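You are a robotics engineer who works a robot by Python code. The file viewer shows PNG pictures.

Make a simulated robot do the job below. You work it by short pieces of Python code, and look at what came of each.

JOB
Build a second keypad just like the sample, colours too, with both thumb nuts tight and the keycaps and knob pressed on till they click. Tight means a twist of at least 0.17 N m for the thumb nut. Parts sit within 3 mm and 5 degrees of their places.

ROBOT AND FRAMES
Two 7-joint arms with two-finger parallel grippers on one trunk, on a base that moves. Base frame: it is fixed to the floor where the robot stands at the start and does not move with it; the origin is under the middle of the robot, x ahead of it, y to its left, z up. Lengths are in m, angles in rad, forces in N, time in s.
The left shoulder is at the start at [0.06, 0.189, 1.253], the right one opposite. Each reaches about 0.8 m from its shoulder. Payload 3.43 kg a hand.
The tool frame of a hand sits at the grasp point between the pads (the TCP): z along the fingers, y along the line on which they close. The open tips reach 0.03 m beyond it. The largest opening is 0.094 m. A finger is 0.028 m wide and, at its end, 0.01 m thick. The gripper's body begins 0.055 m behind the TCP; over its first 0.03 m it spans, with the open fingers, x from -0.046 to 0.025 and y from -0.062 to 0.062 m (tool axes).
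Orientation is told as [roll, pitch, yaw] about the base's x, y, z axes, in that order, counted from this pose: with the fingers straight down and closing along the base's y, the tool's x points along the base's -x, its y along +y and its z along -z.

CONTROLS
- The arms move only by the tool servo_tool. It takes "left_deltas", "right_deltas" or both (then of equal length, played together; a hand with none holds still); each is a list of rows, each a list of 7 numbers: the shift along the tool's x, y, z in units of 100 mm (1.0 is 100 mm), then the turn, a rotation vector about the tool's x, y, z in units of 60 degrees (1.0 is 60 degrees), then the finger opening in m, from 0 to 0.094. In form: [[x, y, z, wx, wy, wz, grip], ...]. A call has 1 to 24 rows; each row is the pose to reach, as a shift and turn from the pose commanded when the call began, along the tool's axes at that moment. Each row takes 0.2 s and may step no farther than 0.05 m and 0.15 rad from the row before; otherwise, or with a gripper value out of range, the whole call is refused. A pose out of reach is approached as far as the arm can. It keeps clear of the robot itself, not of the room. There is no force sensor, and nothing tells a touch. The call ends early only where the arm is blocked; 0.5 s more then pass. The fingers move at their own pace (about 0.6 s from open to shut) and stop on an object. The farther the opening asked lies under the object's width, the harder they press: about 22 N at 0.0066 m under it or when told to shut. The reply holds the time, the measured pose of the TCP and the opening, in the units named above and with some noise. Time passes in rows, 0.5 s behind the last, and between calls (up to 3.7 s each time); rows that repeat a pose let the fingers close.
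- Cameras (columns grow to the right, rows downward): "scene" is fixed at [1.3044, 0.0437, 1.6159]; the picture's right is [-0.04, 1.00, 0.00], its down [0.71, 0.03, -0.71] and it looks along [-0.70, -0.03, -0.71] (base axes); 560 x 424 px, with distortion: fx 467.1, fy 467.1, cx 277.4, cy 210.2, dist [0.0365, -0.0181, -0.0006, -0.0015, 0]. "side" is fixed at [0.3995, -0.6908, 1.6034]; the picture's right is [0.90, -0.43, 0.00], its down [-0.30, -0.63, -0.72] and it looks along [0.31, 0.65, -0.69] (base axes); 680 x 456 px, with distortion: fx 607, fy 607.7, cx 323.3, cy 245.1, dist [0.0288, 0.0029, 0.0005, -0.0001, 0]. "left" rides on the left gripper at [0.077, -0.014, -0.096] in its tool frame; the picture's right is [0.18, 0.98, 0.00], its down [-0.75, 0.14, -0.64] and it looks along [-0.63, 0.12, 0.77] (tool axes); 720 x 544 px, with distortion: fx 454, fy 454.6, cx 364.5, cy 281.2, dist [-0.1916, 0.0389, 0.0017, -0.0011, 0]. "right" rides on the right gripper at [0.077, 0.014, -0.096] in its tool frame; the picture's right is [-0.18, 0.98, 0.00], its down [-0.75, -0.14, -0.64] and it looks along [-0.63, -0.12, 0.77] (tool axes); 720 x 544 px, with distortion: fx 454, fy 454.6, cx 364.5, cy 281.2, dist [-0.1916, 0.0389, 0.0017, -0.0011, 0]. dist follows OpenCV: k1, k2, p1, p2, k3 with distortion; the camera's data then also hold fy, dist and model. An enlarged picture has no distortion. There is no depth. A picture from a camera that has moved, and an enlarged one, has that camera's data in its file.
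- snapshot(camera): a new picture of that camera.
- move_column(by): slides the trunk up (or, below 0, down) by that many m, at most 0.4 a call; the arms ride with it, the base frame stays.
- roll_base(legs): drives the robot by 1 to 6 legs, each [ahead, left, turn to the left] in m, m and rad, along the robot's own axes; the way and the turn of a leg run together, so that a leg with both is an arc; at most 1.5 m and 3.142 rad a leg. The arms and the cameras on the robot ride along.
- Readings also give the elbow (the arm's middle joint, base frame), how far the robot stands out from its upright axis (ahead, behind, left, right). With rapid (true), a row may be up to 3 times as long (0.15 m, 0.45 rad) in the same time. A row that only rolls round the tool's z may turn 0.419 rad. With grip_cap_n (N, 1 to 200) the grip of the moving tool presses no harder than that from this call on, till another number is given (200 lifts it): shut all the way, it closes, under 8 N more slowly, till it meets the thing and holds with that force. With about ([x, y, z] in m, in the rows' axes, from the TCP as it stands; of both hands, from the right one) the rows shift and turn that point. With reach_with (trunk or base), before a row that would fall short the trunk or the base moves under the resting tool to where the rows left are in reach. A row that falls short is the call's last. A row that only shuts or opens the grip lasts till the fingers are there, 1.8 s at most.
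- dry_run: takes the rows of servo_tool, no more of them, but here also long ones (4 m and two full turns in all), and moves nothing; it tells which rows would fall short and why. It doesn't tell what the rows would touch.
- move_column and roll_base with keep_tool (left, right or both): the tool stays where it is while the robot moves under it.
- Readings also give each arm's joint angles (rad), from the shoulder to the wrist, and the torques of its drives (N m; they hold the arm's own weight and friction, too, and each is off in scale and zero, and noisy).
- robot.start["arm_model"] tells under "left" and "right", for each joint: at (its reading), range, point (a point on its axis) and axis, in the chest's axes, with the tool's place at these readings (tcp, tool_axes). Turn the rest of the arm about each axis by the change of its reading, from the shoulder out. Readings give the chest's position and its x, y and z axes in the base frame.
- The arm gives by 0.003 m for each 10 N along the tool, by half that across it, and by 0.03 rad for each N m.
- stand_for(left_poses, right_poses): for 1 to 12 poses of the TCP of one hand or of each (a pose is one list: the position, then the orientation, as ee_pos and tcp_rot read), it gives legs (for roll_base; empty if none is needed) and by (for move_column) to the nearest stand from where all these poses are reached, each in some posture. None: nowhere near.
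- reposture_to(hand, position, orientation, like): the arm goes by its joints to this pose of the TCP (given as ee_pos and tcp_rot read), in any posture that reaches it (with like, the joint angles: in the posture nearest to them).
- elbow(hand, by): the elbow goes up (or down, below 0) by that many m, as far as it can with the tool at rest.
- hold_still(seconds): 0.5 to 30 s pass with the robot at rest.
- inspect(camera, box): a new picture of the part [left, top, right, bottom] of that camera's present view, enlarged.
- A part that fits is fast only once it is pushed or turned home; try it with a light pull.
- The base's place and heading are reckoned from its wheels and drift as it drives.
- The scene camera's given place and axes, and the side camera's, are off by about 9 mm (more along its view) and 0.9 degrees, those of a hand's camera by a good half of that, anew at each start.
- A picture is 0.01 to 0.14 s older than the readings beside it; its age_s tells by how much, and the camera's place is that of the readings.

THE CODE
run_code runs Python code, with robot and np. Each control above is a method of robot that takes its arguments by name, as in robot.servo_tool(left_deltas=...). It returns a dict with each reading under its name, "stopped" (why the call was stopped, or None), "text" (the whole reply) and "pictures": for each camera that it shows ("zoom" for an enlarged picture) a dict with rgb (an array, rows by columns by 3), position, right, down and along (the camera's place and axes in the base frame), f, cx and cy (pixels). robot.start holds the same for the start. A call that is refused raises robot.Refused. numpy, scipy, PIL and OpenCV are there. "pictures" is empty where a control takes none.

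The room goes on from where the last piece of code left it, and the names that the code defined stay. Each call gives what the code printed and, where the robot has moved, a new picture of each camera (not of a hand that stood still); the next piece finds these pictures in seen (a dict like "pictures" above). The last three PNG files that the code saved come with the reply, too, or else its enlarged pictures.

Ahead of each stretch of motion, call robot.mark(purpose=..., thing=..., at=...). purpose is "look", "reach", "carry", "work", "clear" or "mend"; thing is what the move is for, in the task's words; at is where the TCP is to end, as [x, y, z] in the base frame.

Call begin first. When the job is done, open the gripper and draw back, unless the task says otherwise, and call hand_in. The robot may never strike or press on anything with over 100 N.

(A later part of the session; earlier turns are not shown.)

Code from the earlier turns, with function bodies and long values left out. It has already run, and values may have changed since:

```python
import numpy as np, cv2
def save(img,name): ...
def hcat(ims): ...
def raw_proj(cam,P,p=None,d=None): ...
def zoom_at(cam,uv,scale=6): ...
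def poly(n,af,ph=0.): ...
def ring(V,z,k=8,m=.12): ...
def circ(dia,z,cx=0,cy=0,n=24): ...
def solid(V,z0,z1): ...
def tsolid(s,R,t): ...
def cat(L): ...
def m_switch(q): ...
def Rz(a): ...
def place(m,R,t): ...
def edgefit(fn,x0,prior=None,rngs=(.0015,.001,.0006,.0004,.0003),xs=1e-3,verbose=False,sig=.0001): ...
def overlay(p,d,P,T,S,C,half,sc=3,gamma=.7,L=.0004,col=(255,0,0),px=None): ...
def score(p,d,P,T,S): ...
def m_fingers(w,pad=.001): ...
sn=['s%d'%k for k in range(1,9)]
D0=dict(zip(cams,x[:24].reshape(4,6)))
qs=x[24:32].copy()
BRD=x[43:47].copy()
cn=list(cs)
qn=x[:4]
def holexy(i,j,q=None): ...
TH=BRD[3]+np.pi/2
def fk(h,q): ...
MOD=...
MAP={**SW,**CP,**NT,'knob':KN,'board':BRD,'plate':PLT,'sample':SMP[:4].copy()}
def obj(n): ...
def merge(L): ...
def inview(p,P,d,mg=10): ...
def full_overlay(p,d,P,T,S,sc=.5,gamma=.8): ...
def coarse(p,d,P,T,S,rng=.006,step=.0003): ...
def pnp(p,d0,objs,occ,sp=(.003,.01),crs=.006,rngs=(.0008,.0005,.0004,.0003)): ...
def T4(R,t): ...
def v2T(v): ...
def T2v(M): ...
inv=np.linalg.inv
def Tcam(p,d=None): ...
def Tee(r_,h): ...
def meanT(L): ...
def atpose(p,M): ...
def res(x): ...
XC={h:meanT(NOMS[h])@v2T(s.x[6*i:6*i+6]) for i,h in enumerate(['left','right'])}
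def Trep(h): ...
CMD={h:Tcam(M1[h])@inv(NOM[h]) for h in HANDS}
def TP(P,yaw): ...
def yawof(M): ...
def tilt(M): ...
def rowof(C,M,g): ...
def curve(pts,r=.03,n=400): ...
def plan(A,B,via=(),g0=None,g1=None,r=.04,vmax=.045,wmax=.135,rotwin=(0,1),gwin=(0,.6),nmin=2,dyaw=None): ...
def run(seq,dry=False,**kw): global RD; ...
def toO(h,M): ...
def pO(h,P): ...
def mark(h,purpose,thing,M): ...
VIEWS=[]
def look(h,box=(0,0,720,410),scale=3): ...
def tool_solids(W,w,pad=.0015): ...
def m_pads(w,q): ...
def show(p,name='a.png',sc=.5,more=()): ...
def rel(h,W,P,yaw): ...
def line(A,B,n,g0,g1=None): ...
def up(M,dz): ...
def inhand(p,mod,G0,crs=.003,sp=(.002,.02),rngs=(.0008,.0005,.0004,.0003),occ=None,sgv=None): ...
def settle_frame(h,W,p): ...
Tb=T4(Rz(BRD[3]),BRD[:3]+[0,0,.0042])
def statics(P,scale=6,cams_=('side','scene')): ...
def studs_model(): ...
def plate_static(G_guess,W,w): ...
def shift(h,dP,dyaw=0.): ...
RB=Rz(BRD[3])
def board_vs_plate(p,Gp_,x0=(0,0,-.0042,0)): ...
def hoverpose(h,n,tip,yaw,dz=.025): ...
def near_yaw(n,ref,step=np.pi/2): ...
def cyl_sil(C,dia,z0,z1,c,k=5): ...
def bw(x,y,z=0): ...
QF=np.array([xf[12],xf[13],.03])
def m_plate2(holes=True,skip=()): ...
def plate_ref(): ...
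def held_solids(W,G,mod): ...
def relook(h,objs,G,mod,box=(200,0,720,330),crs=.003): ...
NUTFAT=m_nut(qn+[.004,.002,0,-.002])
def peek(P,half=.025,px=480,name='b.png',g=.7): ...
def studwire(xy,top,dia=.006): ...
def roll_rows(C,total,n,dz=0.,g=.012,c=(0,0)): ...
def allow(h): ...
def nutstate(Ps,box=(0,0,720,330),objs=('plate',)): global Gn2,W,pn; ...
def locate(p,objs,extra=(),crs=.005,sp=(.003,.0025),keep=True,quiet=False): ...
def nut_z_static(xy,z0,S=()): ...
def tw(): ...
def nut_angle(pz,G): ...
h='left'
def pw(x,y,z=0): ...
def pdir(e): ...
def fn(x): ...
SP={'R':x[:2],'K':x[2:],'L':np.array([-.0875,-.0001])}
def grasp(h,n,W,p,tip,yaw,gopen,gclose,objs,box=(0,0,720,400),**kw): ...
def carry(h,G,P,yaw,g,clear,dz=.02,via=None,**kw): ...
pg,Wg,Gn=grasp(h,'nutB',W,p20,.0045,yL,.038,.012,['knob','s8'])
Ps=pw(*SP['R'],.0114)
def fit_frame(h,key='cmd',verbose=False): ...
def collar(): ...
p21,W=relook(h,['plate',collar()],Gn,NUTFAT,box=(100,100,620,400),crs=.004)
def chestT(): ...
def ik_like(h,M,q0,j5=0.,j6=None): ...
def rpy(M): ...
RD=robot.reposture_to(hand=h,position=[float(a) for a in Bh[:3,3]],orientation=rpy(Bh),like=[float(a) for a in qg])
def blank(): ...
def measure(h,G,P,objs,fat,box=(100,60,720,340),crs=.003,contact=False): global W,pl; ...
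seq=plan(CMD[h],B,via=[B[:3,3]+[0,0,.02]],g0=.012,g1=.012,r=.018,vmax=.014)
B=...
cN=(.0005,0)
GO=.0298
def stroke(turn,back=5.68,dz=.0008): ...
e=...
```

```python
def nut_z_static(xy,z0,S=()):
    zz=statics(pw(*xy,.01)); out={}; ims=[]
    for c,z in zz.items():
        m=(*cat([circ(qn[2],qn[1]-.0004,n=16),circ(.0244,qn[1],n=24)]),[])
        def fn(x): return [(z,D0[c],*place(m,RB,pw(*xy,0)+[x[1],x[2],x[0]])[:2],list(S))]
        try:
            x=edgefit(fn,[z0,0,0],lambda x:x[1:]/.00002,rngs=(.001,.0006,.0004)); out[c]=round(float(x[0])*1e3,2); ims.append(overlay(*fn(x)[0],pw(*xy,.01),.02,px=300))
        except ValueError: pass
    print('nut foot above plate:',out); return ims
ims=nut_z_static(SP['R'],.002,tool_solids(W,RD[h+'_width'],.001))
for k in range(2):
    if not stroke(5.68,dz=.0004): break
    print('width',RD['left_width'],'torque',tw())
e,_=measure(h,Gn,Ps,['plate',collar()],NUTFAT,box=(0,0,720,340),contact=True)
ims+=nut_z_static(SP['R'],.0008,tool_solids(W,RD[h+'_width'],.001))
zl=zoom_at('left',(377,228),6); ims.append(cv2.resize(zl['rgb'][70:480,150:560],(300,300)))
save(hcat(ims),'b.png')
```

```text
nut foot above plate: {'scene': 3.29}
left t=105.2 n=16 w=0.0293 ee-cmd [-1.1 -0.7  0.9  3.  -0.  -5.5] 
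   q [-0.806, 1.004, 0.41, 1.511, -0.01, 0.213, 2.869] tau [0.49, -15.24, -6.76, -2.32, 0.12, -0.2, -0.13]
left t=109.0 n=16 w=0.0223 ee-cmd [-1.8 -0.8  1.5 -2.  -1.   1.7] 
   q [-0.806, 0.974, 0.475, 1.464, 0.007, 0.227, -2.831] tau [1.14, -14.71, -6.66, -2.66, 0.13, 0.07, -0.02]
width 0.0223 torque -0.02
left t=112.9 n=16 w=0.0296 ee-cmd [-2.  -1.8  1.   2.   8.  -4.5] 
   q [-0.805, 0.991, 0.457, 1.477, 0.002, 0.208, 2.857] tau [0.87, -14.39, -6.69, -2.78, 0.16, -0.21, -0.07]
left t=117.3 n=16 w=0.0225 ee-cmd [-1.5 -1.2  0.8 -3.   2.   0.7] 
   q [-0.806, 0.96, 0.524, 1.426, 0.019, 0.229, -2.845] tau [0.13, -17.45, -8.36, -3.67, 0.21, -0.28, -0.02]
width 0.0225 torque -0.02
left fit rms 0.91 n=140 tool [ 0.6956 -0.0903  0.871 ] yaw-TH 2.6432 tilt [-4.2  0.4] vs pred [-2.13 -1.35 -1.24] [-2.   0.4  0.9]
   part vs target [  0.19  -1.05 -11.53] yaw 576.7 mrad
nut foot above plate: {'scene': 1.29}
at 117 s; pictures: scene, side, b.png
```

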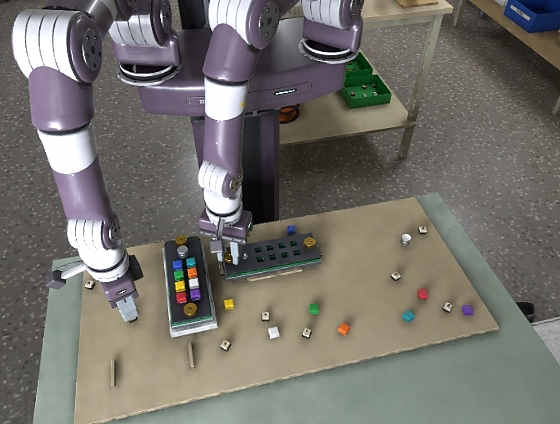

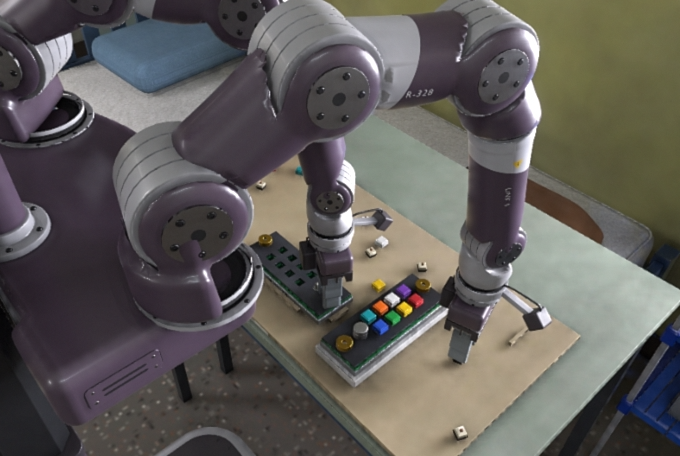

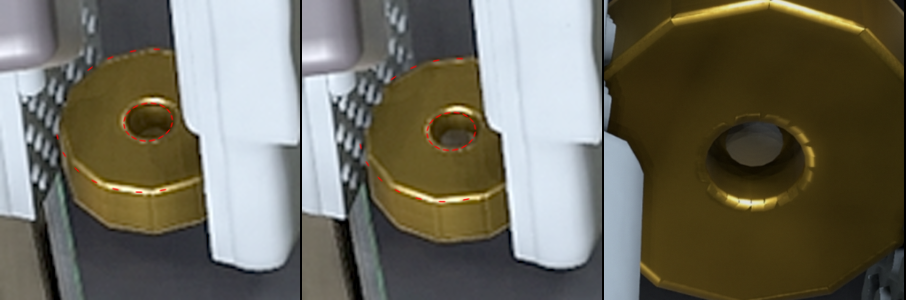

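```python
stroke(3.2,dz=.0006)
k=0
while tw()>-.3 and k<4 and not RD['stopped']:
    run({h:roll_rows(CMD[h],.6,2,.0001,c=cN)}); k+=1
pz=look(h,box=(270,130,490,300),scale=3.3); print(allow(h))
save(cv2.resize(pz['rgb'],None,fx=.6,fy=.6),'b.png')
```

```text
left t=121.2 n=16 w=0.0296 ee-cmd [-1.  -0.  -0.5  3.   3.   2.5] 
   q [-0.808, 0.946, 0.546, 1.408, -0.01, 0.236, 2.866] tau [0.33, -14.97, -6.86, -2.94, 0.12, -0.16, -0.13]
left t=123.9 n=10 w=0.0227 ee-cmd [ 0.4  1.1 -1.6  1.  -1.   2.5] 
   q [-0.806, 0.942, 0.559, 1.391, 0.005, 0.248, -0.353] tau [0.39, -12.98, -5.52, -1.72, 0.12, 0.29, -0.02]
left t=124.6 n=2 w=0.0227 ee-cmd [ 0.9  0.4 -1.6  1.  -1.  -1.5] 
   q [-0.806, 0.941, 0.562, 1.388, 0.007, 0.25, -0.951] tau [1.5, -14.0, -6.52, -2.31, 0.2, 0.26, -0.16]
left t=125.4 n=2 w=0.0227 ee-cmd [ 0.5 -1.5 -0.5  1.   0.   5.5] 
   q [-0.806, 0.941, 0.565, 1.386, 0.009, 0.248, -1.557] tau [1.29, -14.21, -6.17, -2.19, 0.09, -0.1, -0.1]
left t=126.2 n=2 w=0.0227 ee-cmd [-0.7 -1.7 -0.5 -0.  -1.  -2.5] 
   q [-0.808, 0.935, 0.571, 1.388, 0.002, 0.243, -2.143] tau [0.57, -14.85, -6.18, -1.79, -0.01, 0.15, -0.21]
left t=127.1 n=2 w=0.0239 ee-cmd [-0.3 -0.1 -1.2  1.   2.   4.7] 
   q [-0.806, 0.935, 0.574, 1.384, 0.0, 0.244, -2.747] tau [1.06, -14.4, -6.93, -2.68, -0.01, -0.02, -0.1]
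[0.175, -5.76]
at 127 s; pictures: scene, left, side, b.png
```

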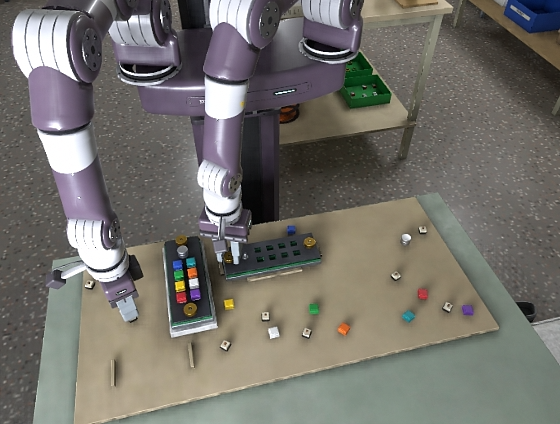

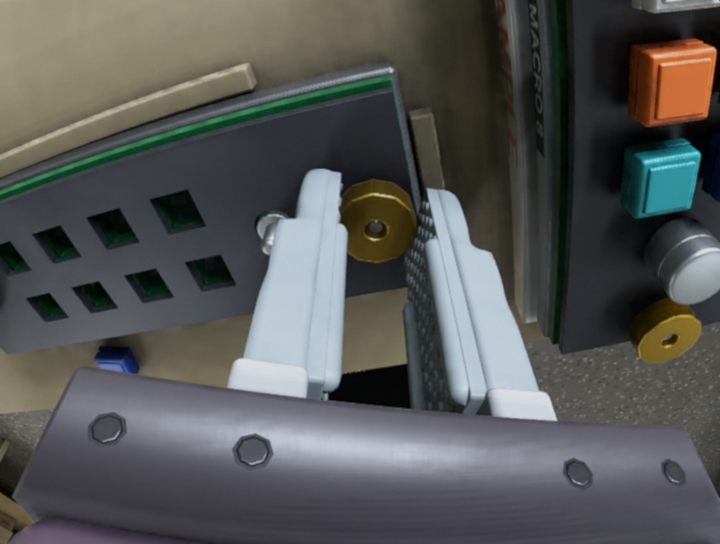

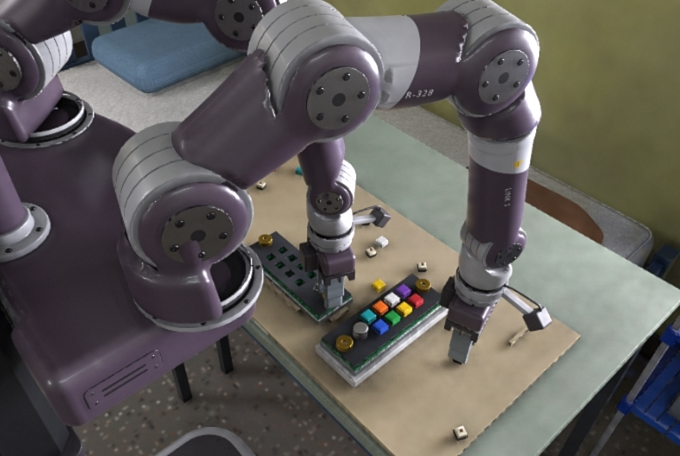

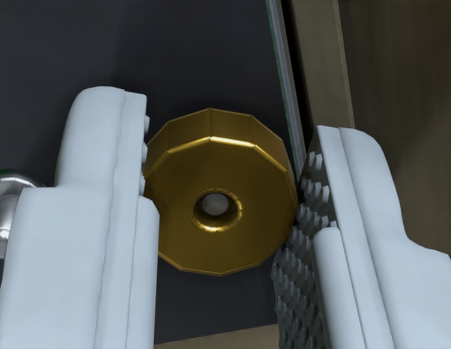

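```python
C=CMD[h]; run({h:[(C,GO)]+roll_rows(C,-1.78,6,0.,g=GO,c=cN)})
C=CMD[h]; run({h:[(C,.012),(C,.012)]+roll_rows(C,.12,1,0.,c=cN)})
k=0
while tw()>-.31 and k<5 and not RD['stopped']:
    run({h:roll_rows(CMD[h],.14,1,0.,c=cN)}); k+=1
blank()
```

```text
left t=129.9 n=7 w=0.0303 ee-cmd [ 0.4  0.1 -1.7 -1.   2.  -0.5] 
   q [-0.808, 0.935, 0.583, 1.37, -0.012, 0.25, -0.951] tau [0.91, -14.66, -6.68, -2.49, 0.3, -0.19, -0.1]
left t=131.7 n=3 w=0.0238 ee-cmd [ 2.4 -1.5  0.5 -3.  -4.  -4.5] 
   q [-0.806, 0.932, 0.588, 1.374, 0.0, 0.241, -1.08] tau [-0.99, -15.54, -7.95, -3.83, 0.39, -0.42, -0.2]
left t=132.4 n=1 w=0.0239 ee-cmd [ 0.3 -0.4  0.6 -3.  -2.   0.5] 
   q [-0.808, 0.935, 0.586, 1.368, 0.003, 0.248, -1.225] tau [1.05, -15.16, -7.5, -3.21, 0.04, -0.23, -0.15]
left t=133.1 n=1 w=0.0234 ee-cmd [ 0.3 -0.5  0.5 -5.  -0.   1.5] 
   q [-0.812, 0.934, 0.588, 1.37, -0.014, 0.246, -1.347] tau [0.35, -15.7, -7.58, -3.09, 0.14, -0.43, -0.04]
left t=133.6 n=1 w=0.0226 ee-cmd [ 0.4 -0.5  0.5 -1.   2.   1.5] 
   q [-0.81, 0.935, 0.586, 1.368, -0.009, 0.25, -1.492] tau [1.09, -13.97, -6.78, -3.18, 0.2, -0.29, 0.03]
left t=134.6 n=1 w=0.0225 ee-cmd [  0.5  -0.5   0.5   1.   -0.  -10.5] 
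   q [-0.81, 0.935, 0.585, 1.368, -0.007, 0.251, -1.625] tau [1.38, -15.37, -7.02, -2.67, -0.21, 0.04, -0.2]
left t=135.4 n=1 w=0.0237 ee-cmd [ 1.7 -1.6  0.2 -2.   2.   0.5] 
   q [-0.808, 0.932, 0.588, 1.374, -0.005, 0.241, -1.775] tau [1.14, -14.9, -6.52, -2.23, 0.19, 0.03, -0.3]
at 135 s; pictures: scene, left, side
```

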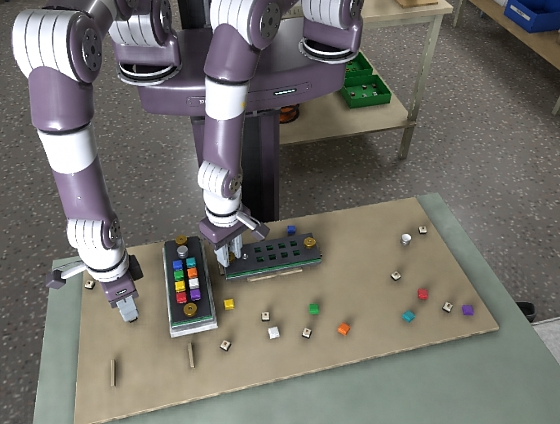

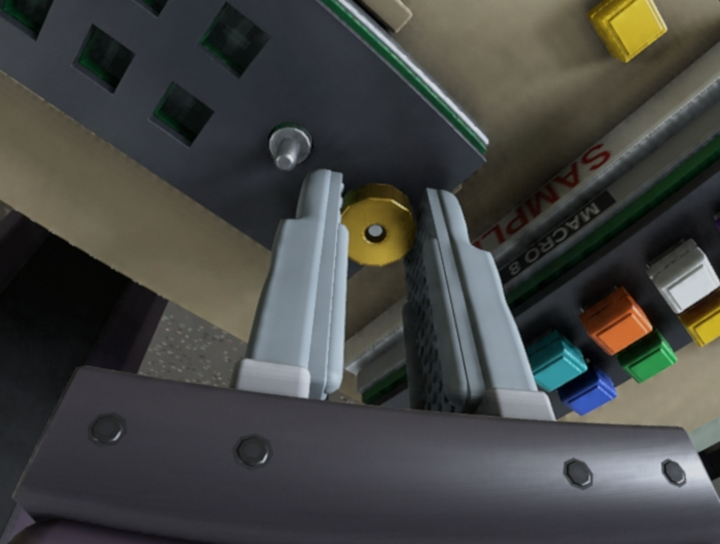

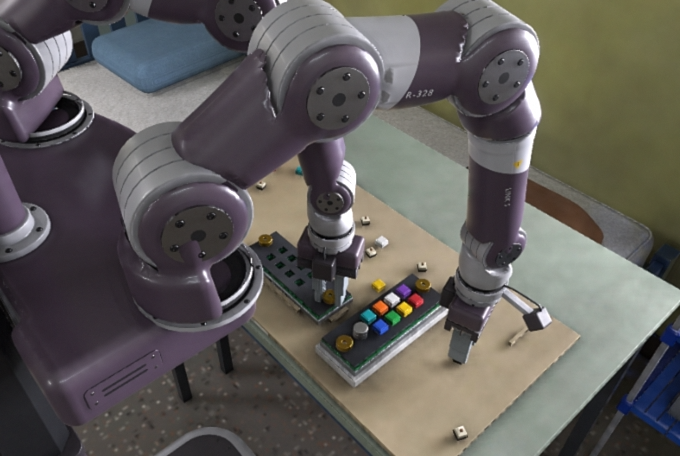

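```python
LOOSE=set(sn+cn+['knob'])
def near_objs(n,r=.13,k=4):
    o=sorted([m for m in LOOSE if m!=n],key=lambda m:np.linalg.norm(MAP[m][:2]-MAP[n][:2])); return [m for m in o if np.linalg.norm(MAP[m][:2]-MAP[n][:2])<r][:k]
def travel(h,B,g0,g1,zt=None,pre=(),r=.025,**kw):
    A=CMD[h]; zt=max(A[2,3]+.03,B[2,3]+.015,.895) if zt is None else zt
    kw.setdefault('rotwin',(.1,.9)); kw.setdefault('gwin',(.3,.8))
    return list(pre)+plan(A,B,via=[np.r_[A[:2,3],zt],np.r_[B[:2,3],zt]],g0=g0,g1=g1,r=r,**kw)
def hoverlook(h,n):
    p=look(h,box=(0,0,720,400)); W=locate(p,[n]+near_objs(n,.2,5),crs=.005)
    # the part itself, against this camera pose
    G0=inv(W)@T4(Rz(MAP[n][3]),MAP[n][:3]); G=inhand(p,MOD[n],G0,sgv=[.002,.002,.00002,.0002,.0002,.05],crs=.002,occ=m_fingers(p['w'],.001)); M=W@G
    MAP[n]=np.r_[M[:2,3],MAP[n][2],MAP[n][3]+((np.arctan2(M[1,0],M[0,0])-MAP[n][3]+np.pi)%(2*np.pi)-np.pi)]
    return p,W
def pickrows(h,n,W,tip,gopen,gclose):
    B=rel(h,W,MAP[n][:3]+[0,0,.03+tip-.0003],near_yaw(n,yawof(W)))
    return line(CMD[h],B,3,gopen)+[(B,gopen),(B,gclose)]
def gripped(h,n):
    pg=look(h,box=(0,0,720,400)); Wg=locate(pg,[n]+near_objs(n,.2,5),crs=.003)
    G0=inv(Wg)@T4(Rz(MAP[n][3]),MAP[n][:3]); G0[:3,:3]=Rz(np.arctan2(G0[1,0],G0[0,0]))@np.diag([1,-1,-1.])
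    G=inhand(pg,MOD[n],G0,sgv=[.002,.002,.00002,.0002,.0002,.05],crs=.002)
    a=(np.arctan2(G[1,0],G[0,0])+np.pi/4)%(np.pi/2)-np.pi/4; print('   square to the pads within %.1f mrad'%(a*1e3))
    return pg,Wg,G
def showheld(p,name='a.png',px=420,more=()):
    q=atpose(p,XC[p['h']]); m=merge([p['held'],m_pads(p['w'],QF),*more]); im=overlay(q,None,m[0],m[1],[],np.array([0,0,.028]),.022,px=px,L=.0003)
    if name: save(im,name)
    return im
pR,WR=hoverlook('right','s2')
yL=near_yaw('s6',TH-np.pi/2); BL=hoverpose('left','s6',.0073,yL); A=CMD['left']
sL=travel('left',BL,GO,.026,pre=[(A,GO),(A,GO)],zt=.91)
sR=pickrows('right','s2',WR,.0073,.028,.004)
print(len(sL),run({'left':sL,'right':sR},dry=True)['text'])
mark('right','reach','a switch (right hand); the left hand lets go of the nut and goes to the next switch',sR[-1][0])
run({'left':sL,'right':sR})
pgR,WgR,GR=gripped('right','s2'); showheld(pgR)
Gs=plate_static(T4(Rz(MAP['plate'][3]),MAP['plate'][:3]),up(W,.5),.03); v=T2v(inv(Tb)@Gs); print('plate vs old seat (fixed cameras)',v*1e3)
MAP['plate']=np.r_[bw(v[0]+.0002,v[1],.0052),BRD[3]+v[5]]
```

```text
right fit rms 1.26 n=198 tool [ 0.8327 -0.2693  0.8747] yaw-TH 1.8814 tilt [2.1 3.3] vs pred [-3.42  0.7  -2.1 ] [-0.8  1.1 -3.8]
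held: rms 1.10 n=117 pos [-0.66 -2.53 61.61] rot vs guess [-0.1  0.  -5.2]
17 every row is in reach
left t=139.7 n=17 w=0.0257 ee-cmd [ 3.6 -0.2  1.6  2.   0.   2.6] 
   q [0.154, 0.908, 0.602, 1.401, 0.003, 0.229, -1.351] tau [0.53, -15.1, -6.71, -2.34, 0.14, -0.18, -0.03]
right t=139.7 n=17 w=0.0124 ee-cmd [-1.2 -0.5  1.3  2.  -1.   3.5] 
   q [0.312, 1.0, 0.541, 1.44, 0.026, 0.157, -2.238] tau [0.59, -13.51, -7.34, -1.37, 0.12, -0.06, -0.13]
right fit rms 0.99 n=49 tool [ 0.8342 -0.2677  0.8521] yaw-TH 1.8927 tilt [ 3.9 -0.4] vs pred [-2.67 -0.97 -0.18] [-0.2  0.4 -0.2]
held: rms 1.06 n=97 pos [-0.38 -0.26 39.03] rot vs guess [ 0.   0.  -0.6]
   square to the pads within -0.9 mrad
rms 0.702696708266907 [213, 224]
plate vs old seat (fixed cameras) [ -0.7626   0.2213   1.0242  -4.2837   0.9038 -11.5078]
at 140 s; pictures: scene, right, left, side, a.png, b.png
```

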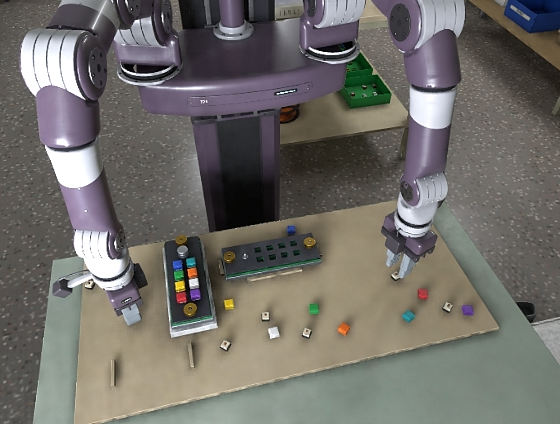

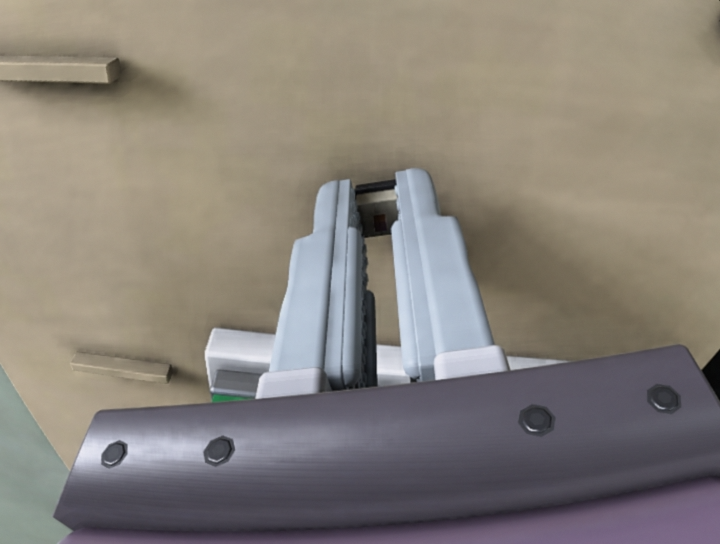

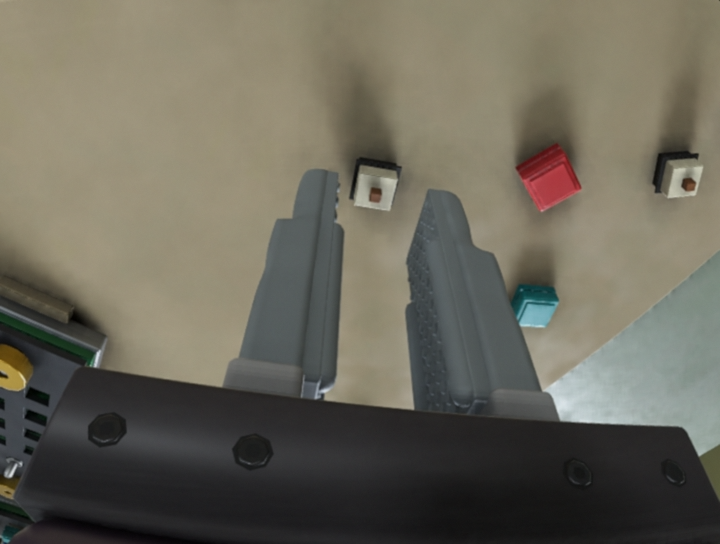

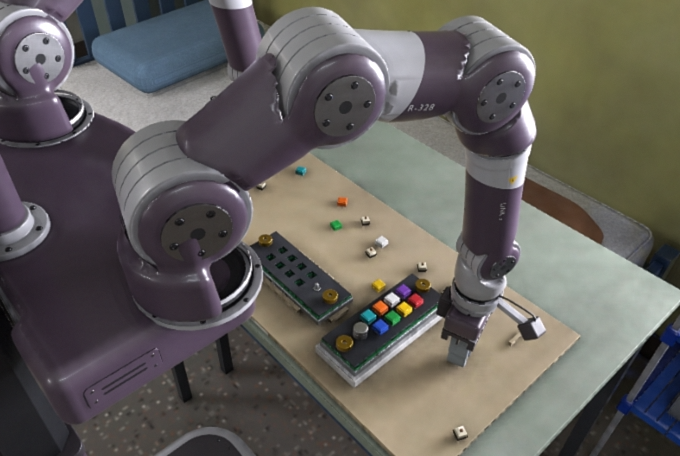

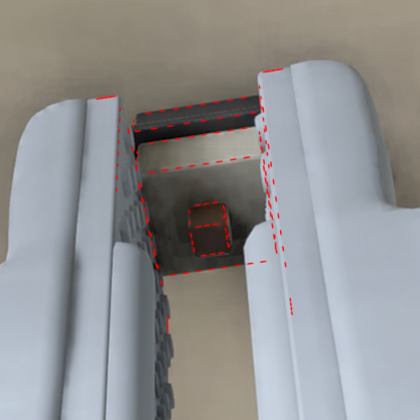

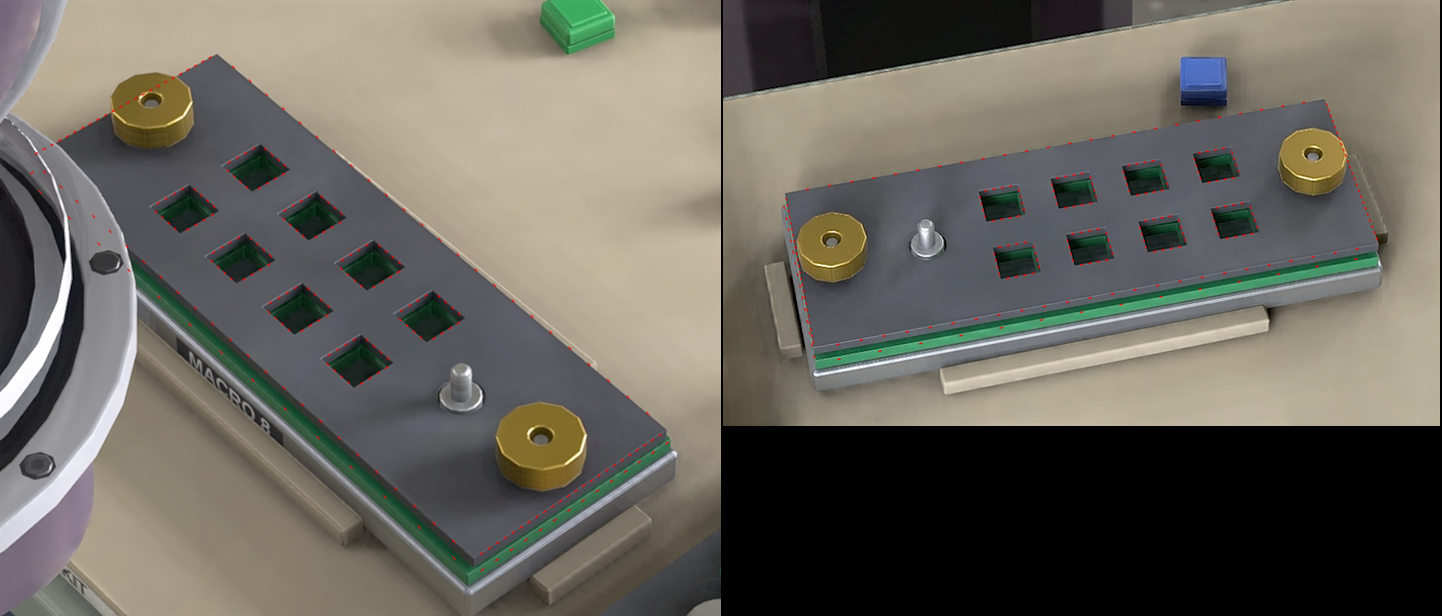

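```python
ONP={}   # parts on the plate: name -> (model, xyz in the plate frame)
ONP['nutA']=(([np.zeros((0,3))]*2+[[solid(poly(12,.0255),0,.0135)]]),np.r_[SP['L'],0]); ONP['nutB']=(ONP['nutA'][0],np.r_[SP['R'],0])
FILLED=set()
def keypad():
    R=Rz(MAP['plate'][3]); L=[place(m_plate2(skip=FILLED),R,MAP['plate'][:3])]
    if 'knob' not in ONP: L.append(collar())
    for n,(m,t) in ONP.items(): L.append((np.zeros((0,3)),np.zeros((0,3)),place(m,R,pw(*t))[2]))
    return [merge(L)]
SWFAT=m_switch(qs+np.array([.003,0,.003,0,.003,.001,.001,.001])); 
def carry(h,G,P,yaw,g,clear,zt,rotwin=(.08,.8),**kw):
    Wt=TP(np.array(P)+[0,0,clear+G[2,3]],yaw); Wt[:3,3]-=Wt[:3,:3]@np.r_[G[:2,3],0]
    B=toO(h,Wt); A=CMD[h]; zt=pO(h,[0,0,zt])[2]
    seq=plan(A,B,via=[np.r_[A[:2,3],zt],np.r_[B[:2,3],zt]],g0=g,g1=g,r=.025,vmax=.04,rotwin=rotwin,**kw)
    return seq,B
def scene_check(h,G,W,mod,P,name='a.png',rng=.003):
    """slide the held part along the hand camera's ray until the scene camera agrees"""
    z=zoom_at('scene',raw_proj('scene',pw(P[0],P[1],.005),d=D0['scene'])[0]); kp=keypad()[0]; S=tool_solids(W,RD[h+'_width']+.001,.0003)
    M=W@G; held=[tsolid(s_,M[:3,:3],M[:3,3]) for s_ in SWFAT[2]]
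    cam=(W@XC[h])[:3,3]; r=(M@[0,0,.006,1])[:3]-cam; r/=np.linalg.norm(r)
    # the plate's own offset in this camera
    xp=edgefit(lambda x:[(z,D0['scene'],kp[0]+np.r_[x,0],kp[1],kp[2]+S+held)],np.zeros(2),lambda x:x/.001,rngs=(.001,.0006,.0004)); off=np.r_[xp,0]
    def pl(t): return place(mod,M[:3,:3],M[:3,3]+off+r*t)
    ts=np.arange(-rng,rng+1e-9,.0002); sc=[score(z,D0['scene'],*pl(t)[:2],pl(t)[2]+S) for t in ts]; t0=ts[np.argmax(sc)]
    t=edgefit(lambda x:[(z,D0['scene'],*pl(x[0])[:2],pl(x[0])[2]+S)],[t0],rngs=(.0005,.0004))[0]
    G2=G.copy(); G2[:3,3]+=W[:3,:3].T@r*t
    print('   scene: plate off',np.round(pdir(off)[:2]*1e3,2),'slide %.2f (coarse %.1f) n=%d rms %.2f'%(t*1e3,t0*1e3,edgefit.last['n'][0],edgefit.last['rms']),'grip',np.round(G2[:3,3]*1e3,2))
    m=pl(t); im=overlay(z,D0['scene'],np.vstack([m[0],kp[0]+off]),np.vstack([m[1],kp[1]]),m[2]+S,pw(P[0],P[1],.007),.022,px=420,L=.0003)
    return G2,im
h='right'; n='s2'; ij=(0,0); G=GR.copy()
r_=G[:3,3]-XC[h][:3,3]; G[:3,3]+=r_*(.0378-G[2,3])/r_[2]; G[1,3]=0
P=pw(*holexy(*ij)); yI=MAP['plate'][3]+np.pi/2
seq,B=carry(h,G,P,yI,.004,.0035,.928); print(len(seq),run({h:seq},dry=True)['text'])
mark(h,'carry','the switch into its hole in the plate',up(B,-.008))
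run({h:seq}); LOOSE.discard(n)
e,ya=measure(h,G,P,keypad(),SWFAT,box=(150,60,720,340),crs=.004)
G=inhand(pl,MOD[n],G,sgv=[.002,.002,.00002,.0002,.0002,.02],crs=.001); i1=showheld(pl,None)
G2,i2=scene_check(h,G,W,MOD[n],holexy(*ij)); print('part vs target',np.round(pdir((W@G2)[:3,3]-P)*1e3,2))
save(hcat([i1,i2]),'b.png'); show(pl,sc=.4)
```

```text
19 every row is in reach
right t=144.3 n=19 w=0.0124 ee-cmd [ 1.4 -1.9  1.6 -3.  -0.   2. ] 
   q [-0.548, 0.696, 0.855, 1.583, 0.609, 0.005, -0.054] tau [0.61, -11.63, -6.21, -0.52, 0.03, -0.04, -0.1]
right fit rms 1.07 n=133 tool [ 0.6666 -0.035   0.8767] yaw-TH -0.0177 tilt [ 5.  -0.5] vs pred [ 1.69  0.06 -2.23] [ 1.7  0.4 -3.9]
   part vs target [ 2.43 -0.88  2.21] yaw -5.3 mrad
held: rms 0.90 n=98 pos [ 0.22 -0.03 37.8 ] rot vs guess [-0.   0.   5.6]
   scene: plate off [-0.13 -0.04] slide -0.55 (coarse -0.6) n=63 rms 0.80 grip [ 0.5   0.   37.32]
part vs target [ 2.43 -1.06  2.68]
at 144 s; pictures: scene, right, side, b.png, a.png
```

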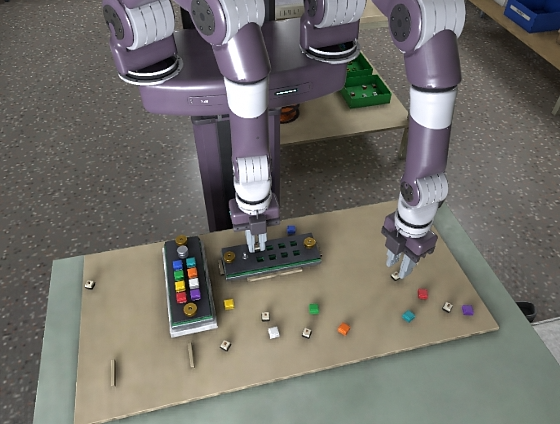

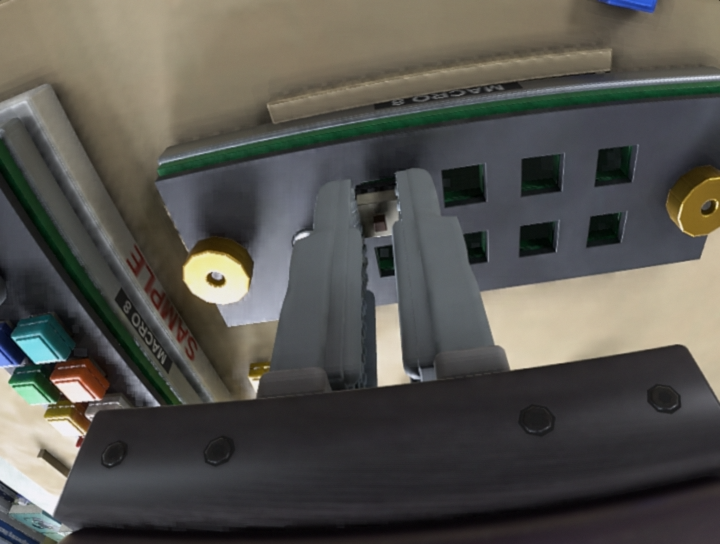

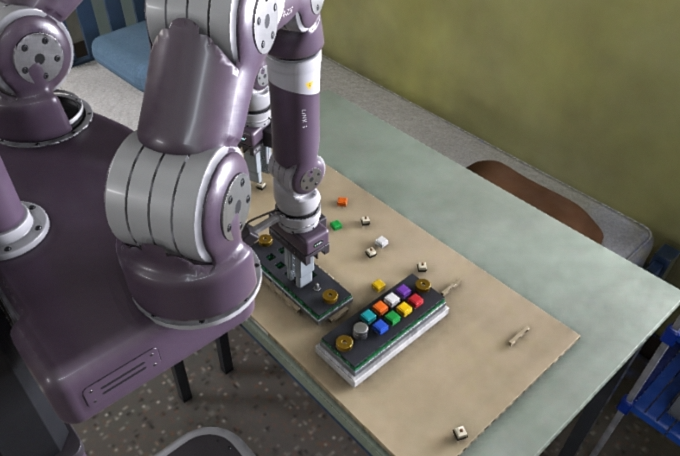

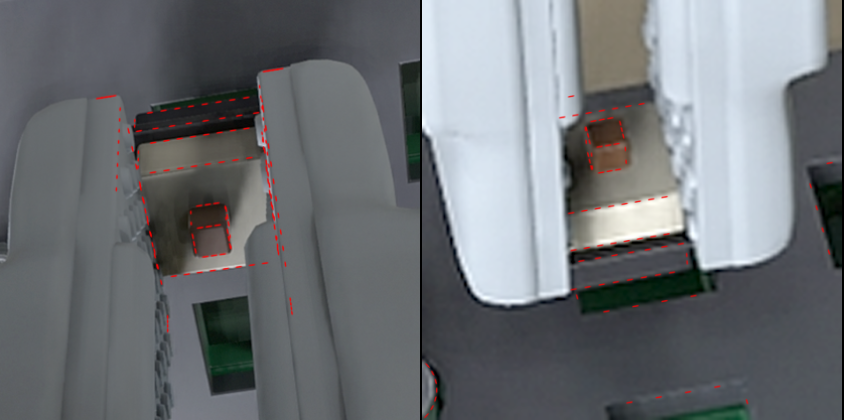

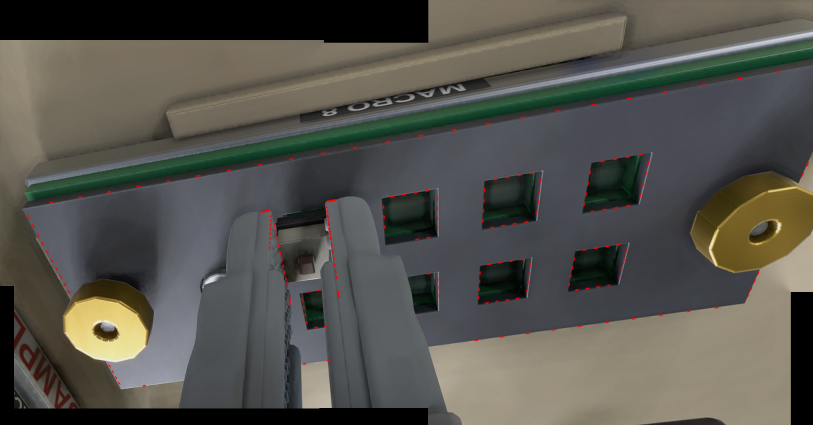

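```python
def align(h,G,P,fat,g,gap=.001,tol=.0003,tries=3,e=None,ya=0.):
    for k in range(tries):
        if np.abs(pdir(e)[:2]).max()<tol: break
        B=shift(h,[-e[0],-e[1],min(0,gap-e[2]) if e[2]>.0003 else gap-e[2]],-ya if abs(ya)>.004 else 0)
        run({h:line(CMD[h],B,2 if np.linalg.norm(e)>.002 else 1,g)})
        e,ya=measure(h,G,P,keypad(),fat,box=(150,60,720,340),contact=True)
    return e,ya
G=G2; e=(W@G)[:3,3]-P
e,ya=align(h,G,P,SWFAT,.004,e=e,ya=0)
B=shift(h,[-e[0]*.7,-e[1]*.7,-e[2]-.0022]); run({h:line(CMD[h],B,2,.004)})
e,ya=measure(h,G,P,keypad(),SWFAT,box=(150,60,720,340),contact=True); blank()
```

```text
right t=144.9 n=2 w=0.0124 ee-cmd [ 1.7 -0.9 -0.3 -1.  -0.   2. ] 
   q [-0.553, 0.721, 0.82, 1.593, 0.613, 0.003, -0.051] tau [0.44, -11.94, -6.69, -0.9, 0.12, 0.04, -0.06]
right fit rms 1.04 n=125 tool [ 0.6668 -0.0319  0.8755] yaw-TH -0.0181 tilt [3.2 1.1] vs pred [ 2.06 -0.37 -2.08] [ 2.4  0.1 -3.4]
   part vs target [-0.5  -0.04  1.47] yaw -11.2 mrad
right t=145.8 n=1 w=0.0124 ee-cmd [-1.  -1.4 -0.2 -3.  -1.   5.2] 
   q [-0.553, 0.728, 0.812, 1.595, 0.606, 0.003, -0.056] tau [0.72, -11.23, -6.8, -0.87, 0.02, 0.05, -0.09]
right fit rms 1.03 n=138 tool [ 0.6677 -0.0315  0.8748] yaw-TH -0.0086 tilt [4.5 0.2] vs pred [ 1.95 -0.22 -3.04] [ 2.7  0.1 -2.7]
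   part vs target [-0.6   0.99  0.79] yaw -1.8 mrad
right t=146.3 n=1 w=0.0124 ee-cmd [-0.2 -1.1  0.5 -5.  -1.   5.2] 
   q [-0.553, 0.716, 0.829, 1.59, 0.607, 0.003, -0.056] tau [0.5, -11.1, -6.6, -0.67, 0.05, 0.04, -0.09]
right fit rms 0.94 n=143 tool [ 0.6669 -0.0323  0.8753] yaw-TH -0.0086 tilt [5.9 0.6] vs pred [ 0.31 -0.06 -2.  ] [ 2.3 -0.3 -2.2]
   part vs target [-0.09 -0.01  1.28] yaw -1.8 mrad
right t=146.9 n=2 w=0.0124 ee-cmd [ 0.  -0.7 -0.6 -3.  -2.   5.2] 
   q [-0.553, 0.719, 0.843, 1.573, 0.607, 0.002, -0.054] tau [0.27, -10.87, -6.38, -0.3, 0.03, 0.23, -0.09]
right fit rms 0.96 n=133 tool [ 0.6668 -0.0324  0.8721] yaw-TH -0.0086 tilt [ 5.7 -0.3] vs pred [ 1.07 -0.33 -2.73] [ 2.5 -0.4 -2.7]
   part vs target [-0.05 -0.15 -1.88] yaw -1.8 mrad
at 147 s; pictures: scene, right, side
```

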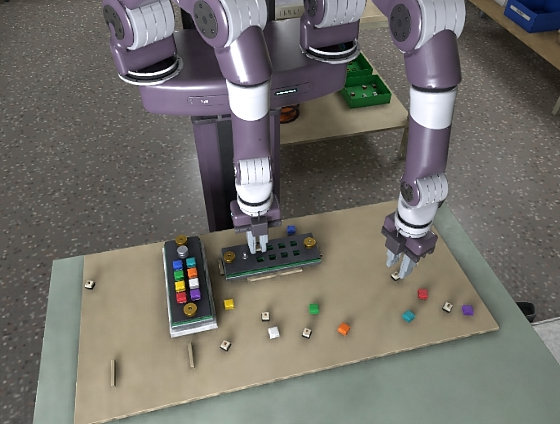

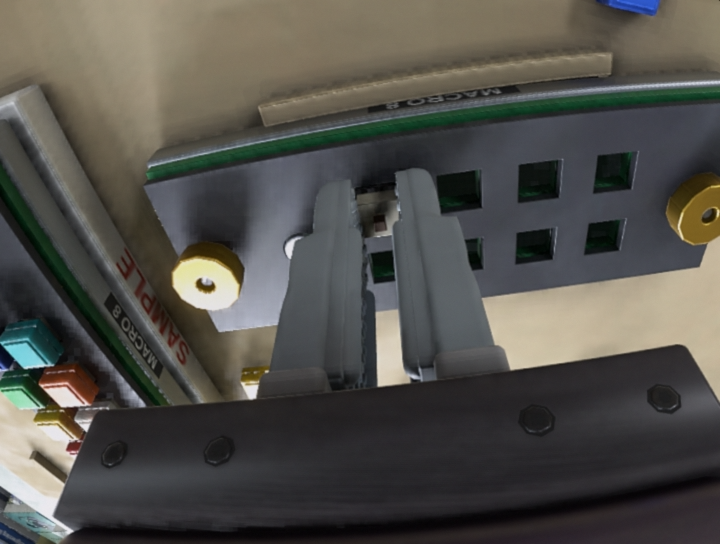

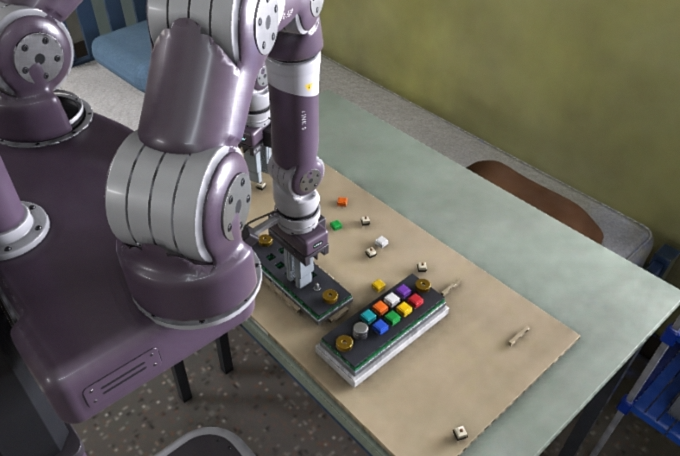

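```python
def partz(h,G,n,P,fat):
    """hand from the plate; the part's slip in the grip from the hand camera (x held)"""
    e,ya=measure(h,G,P,keypad(),fat,box=(150,60,720,340),contact=True)
    G2=inhand(pl,MOD[n],G,sgv=[.00003,.002,.002,.0002,.0002,.02],crs=.0015)
    z=((W@G2)[2,3]-P[2])*1e3; print('   hand z %.2f  part z %.2f'%(e[2]*1e3,z)); return G2,z,e
C0=shift(h,[0,0,-.005-e[2]])
mark(h,'work','press the switch home and try it with a light pull',C0)
run({h:line(CMD[h],up(C0,-.0045),3,.004)})
G2,z,e=partz(h,G,n,P,SWFAT); i1=showheld(pl,None); _,i2=scene_check(h,G2,W,MOD[n],holexy(*ij),rng=.001); save(hcat([i1,i2]),'b.png')
```

```text
right t=147.9 n=3 w=0.0125 ee-cmd [ 0.3 -1.9 -4.9 -5.  -2.   5.2] 
   q [-0.553, 0.73, 0.853, 1.552, 0.606, 0.003, -0.054] tau [0.3, -7.71, -3.76, -0.78, 0.04, 0.06, -0.09]
right fit rms 0.87 n=118 tool [ 0.6665 -0.0325  0.8686] yaw-TH -0.0095 tilt [ 4.2 -0.1] vs pred [ 1.25 -0.21 -2.19] [ 1.1  0.  -2.3]
   part vs target [ 0.01 -0.49 -5.44] yaw -2.7 mrad
held: rms 1.00 n=96 pos [ 0.69  0.04 35.74] rot vs guess [  0.    0.  -28.1]
   hand z -5.44  part z -3.85
   scene: plate off [-0.12 -0.06] slide 0.52 (coarse 0.6) n=59 rms 0.91 grip [ 0.42  0.02 36.18]
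at 148 s; pictures: scene, right, side, b.png
```

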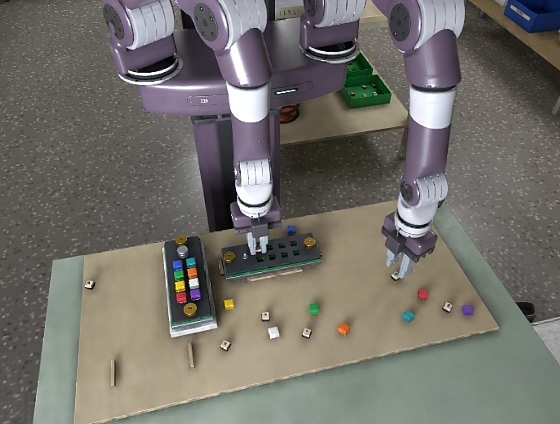

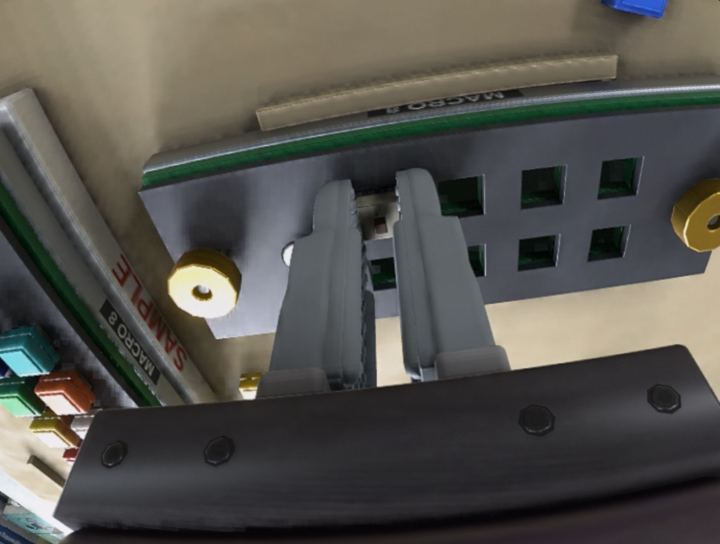

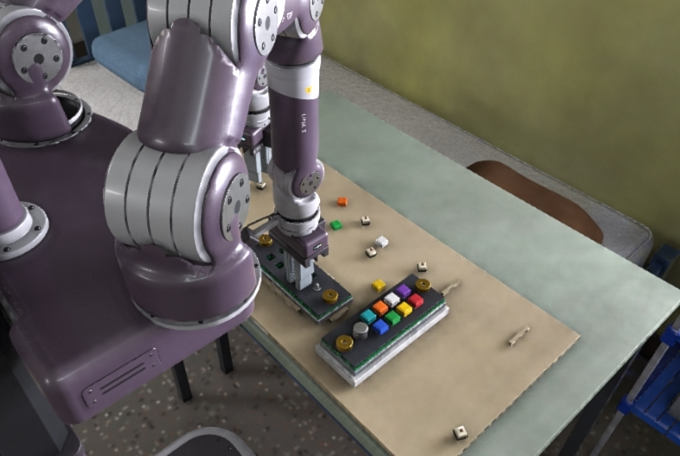

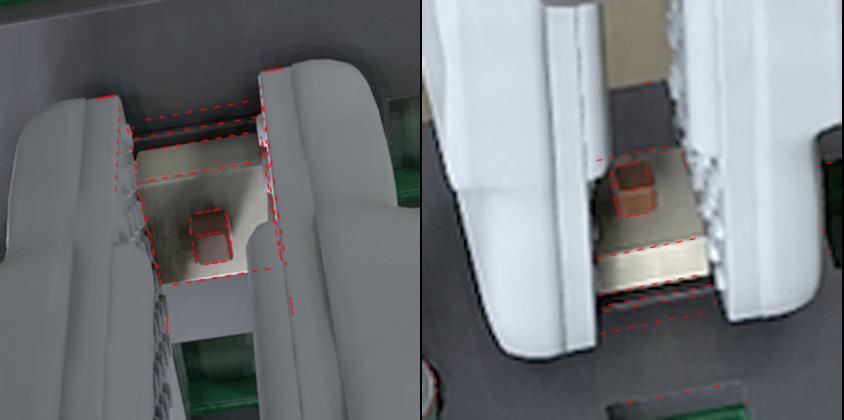

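```python
def closeup(h,uv=(378,205),half=200,g=.45,px=420):
    z=zoom_at(h,uv,6); im=z['rgb'][272-half:272+half,360-half:360+half].astype(float); im=(im/max(np.percentile(im,98),1)).clip(0,1)**g
    return cv2.resize((255*im).astype(np.uint8),(px,px),interpolation=cv2.INTER_AREA)
c1=closeup(h)
G=G2.copy(); G[0,3]=.00045; G[2,3]=.03618
C1=up(CMD[h],.0045-.0004+.0022)
run({h:line(CMD[h],C1,2,.004)})
G2,z,e=partz(h,G,n,P,SWFAT); c2=closeup(h); _,i2=scene_check(h,G2,W,MOD[n],holexy(*ij),rng=.001); save(hcat([c1,c2,i2]),'b.png')
```

```text
right t=148.6 n=2 w=0.0124 ee-cmd [ 0.2 -0.3  0.7 -3.  -1.   5.2] 
   q [-0.553, 0.724, 0.85, 1.56, 0.606, 0.003, -0.054] tau [0.06, -11.23, -6.16, -0.31, 0.1, 0.09, -0.05]
right fit rms 0.89 n=131 tool [ 0.6668 -0.0323  0.8692] yaw-TH -0.0085 tilt [4.8 0.5] vs pred [ 1.42 -0.07 -2.11] [ 2.2 -0.4 -2.4]
   part vs target [-0.15 -0.14 -3.69] yaw 26.4 mrad
held: rms 0.85 n=95 pos [ 0.61  0.07 35.84] rot vs guess [ 0.   0.  17.5]
   hand z -3.69  part z -3.34
   scene: plate off [-0.13 -0.06] slide 0.01 (coarse 0.0) n=55 rms 0.94 grip [ 0.61  0.07 35.84]
at 149 s; pictures: scene, side, b.png
```

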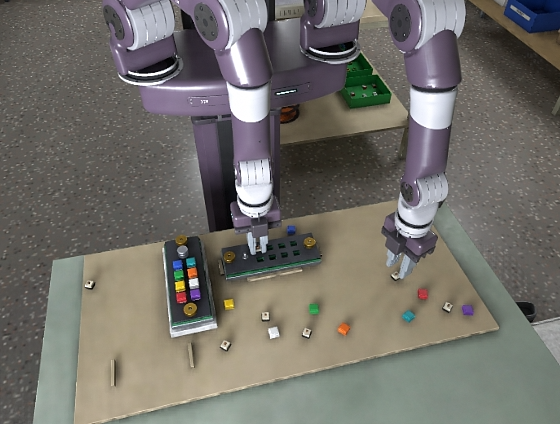

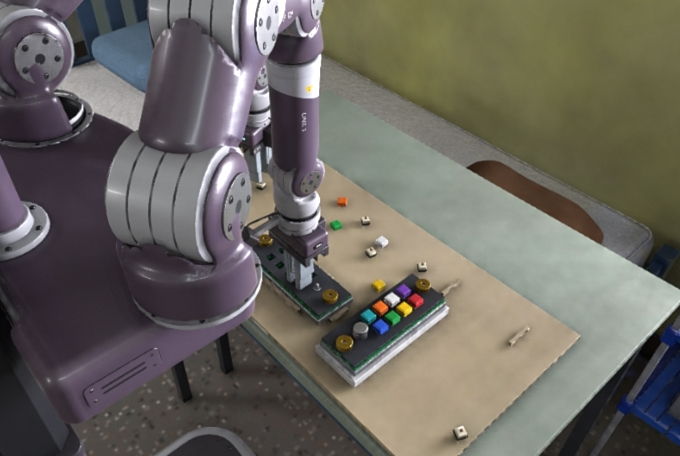

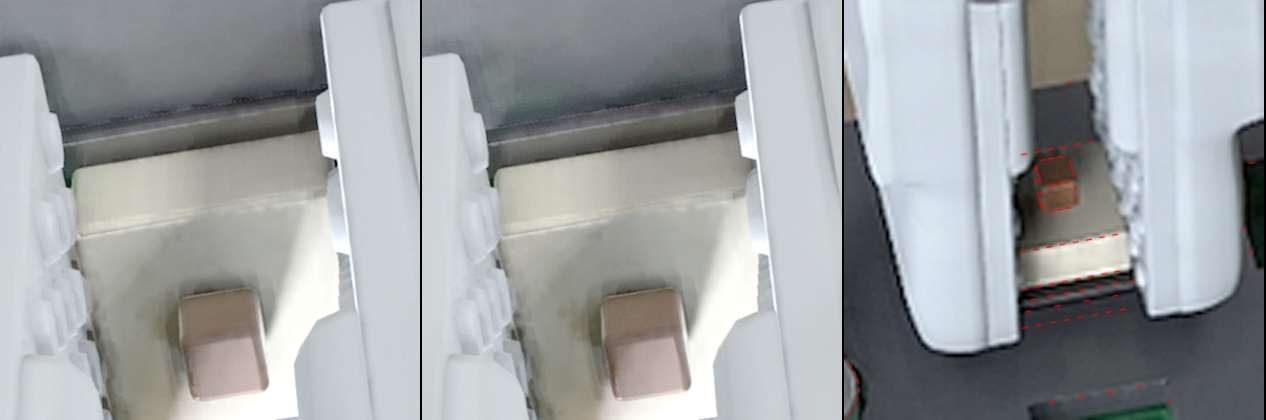

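```python
def gam(im,g=.45): return (255*(im/255.)**g).astype(np.uint8)
z1=zoom_at('left',(377,180),6); z2=zoom_at('left',(678,175),6)
a=cv2.resize(gam(z1['rgb'][80:460,170:550]),None,fx=1.5,fy=1.5,interpolation=cv2.INTER_CUBIC); b=cv2.resize(gam(z2['rgb'][80:460,150:590]),None,fx=1.5,fy=1.5,interpolation=cv2.INTER_CUBIC)
print(z1['f'],z2['f'])
zs=zoom_at('side',raw_proj('side',MAP['s1'][:3],d=D0['side'])[0]); 
save(hcat([a,b]),'a.png')
pL,WL=hoverlook('left','s6')
q=atpose(z1,pL['meas']); m=obj('s6'); Pq=MAP['s6']
L=[ring(poly(4,qs[2]),z_,6) for z_ in (qs[3],qs[3]-.001,qs[3]-.0015)]; mm=place((*cat(L),[]),Rz(Pq[3]),Pq[:3])
q2=atpose(z2,pL['meas']); Pq=MAP['s7']; mm2=place((*cat(L),[]),Rz(Pq[3]),Pq[:3])
save(hcat([overlay(q,None,*mm,MAP['s6'][:3]+[0,0,.006],.012,px=600,gamma=.45,L=.0002),overlay(q2,None,*mm2,MAP['s7'][:3]+[0,0,.006],.016,px=600,gamma=.45,L=.0002)]),'b.png')
```

```text
2644.6 1892.0
left fit rms 1.02 n=393 tool [0.709  0.2654 0.8735] yaw-TH -1.2065 tilt [-2.8 -1.5] vs pred [-0.08 -0.82 -1.83] [ 0.4 -2.2 -2.6]
held: rms 0.93 n=115 pos [-0.91 -0.21 60.37] rot vs guess [0. 0. 2.]
at 149 s; pictures: a.png, b.png
```

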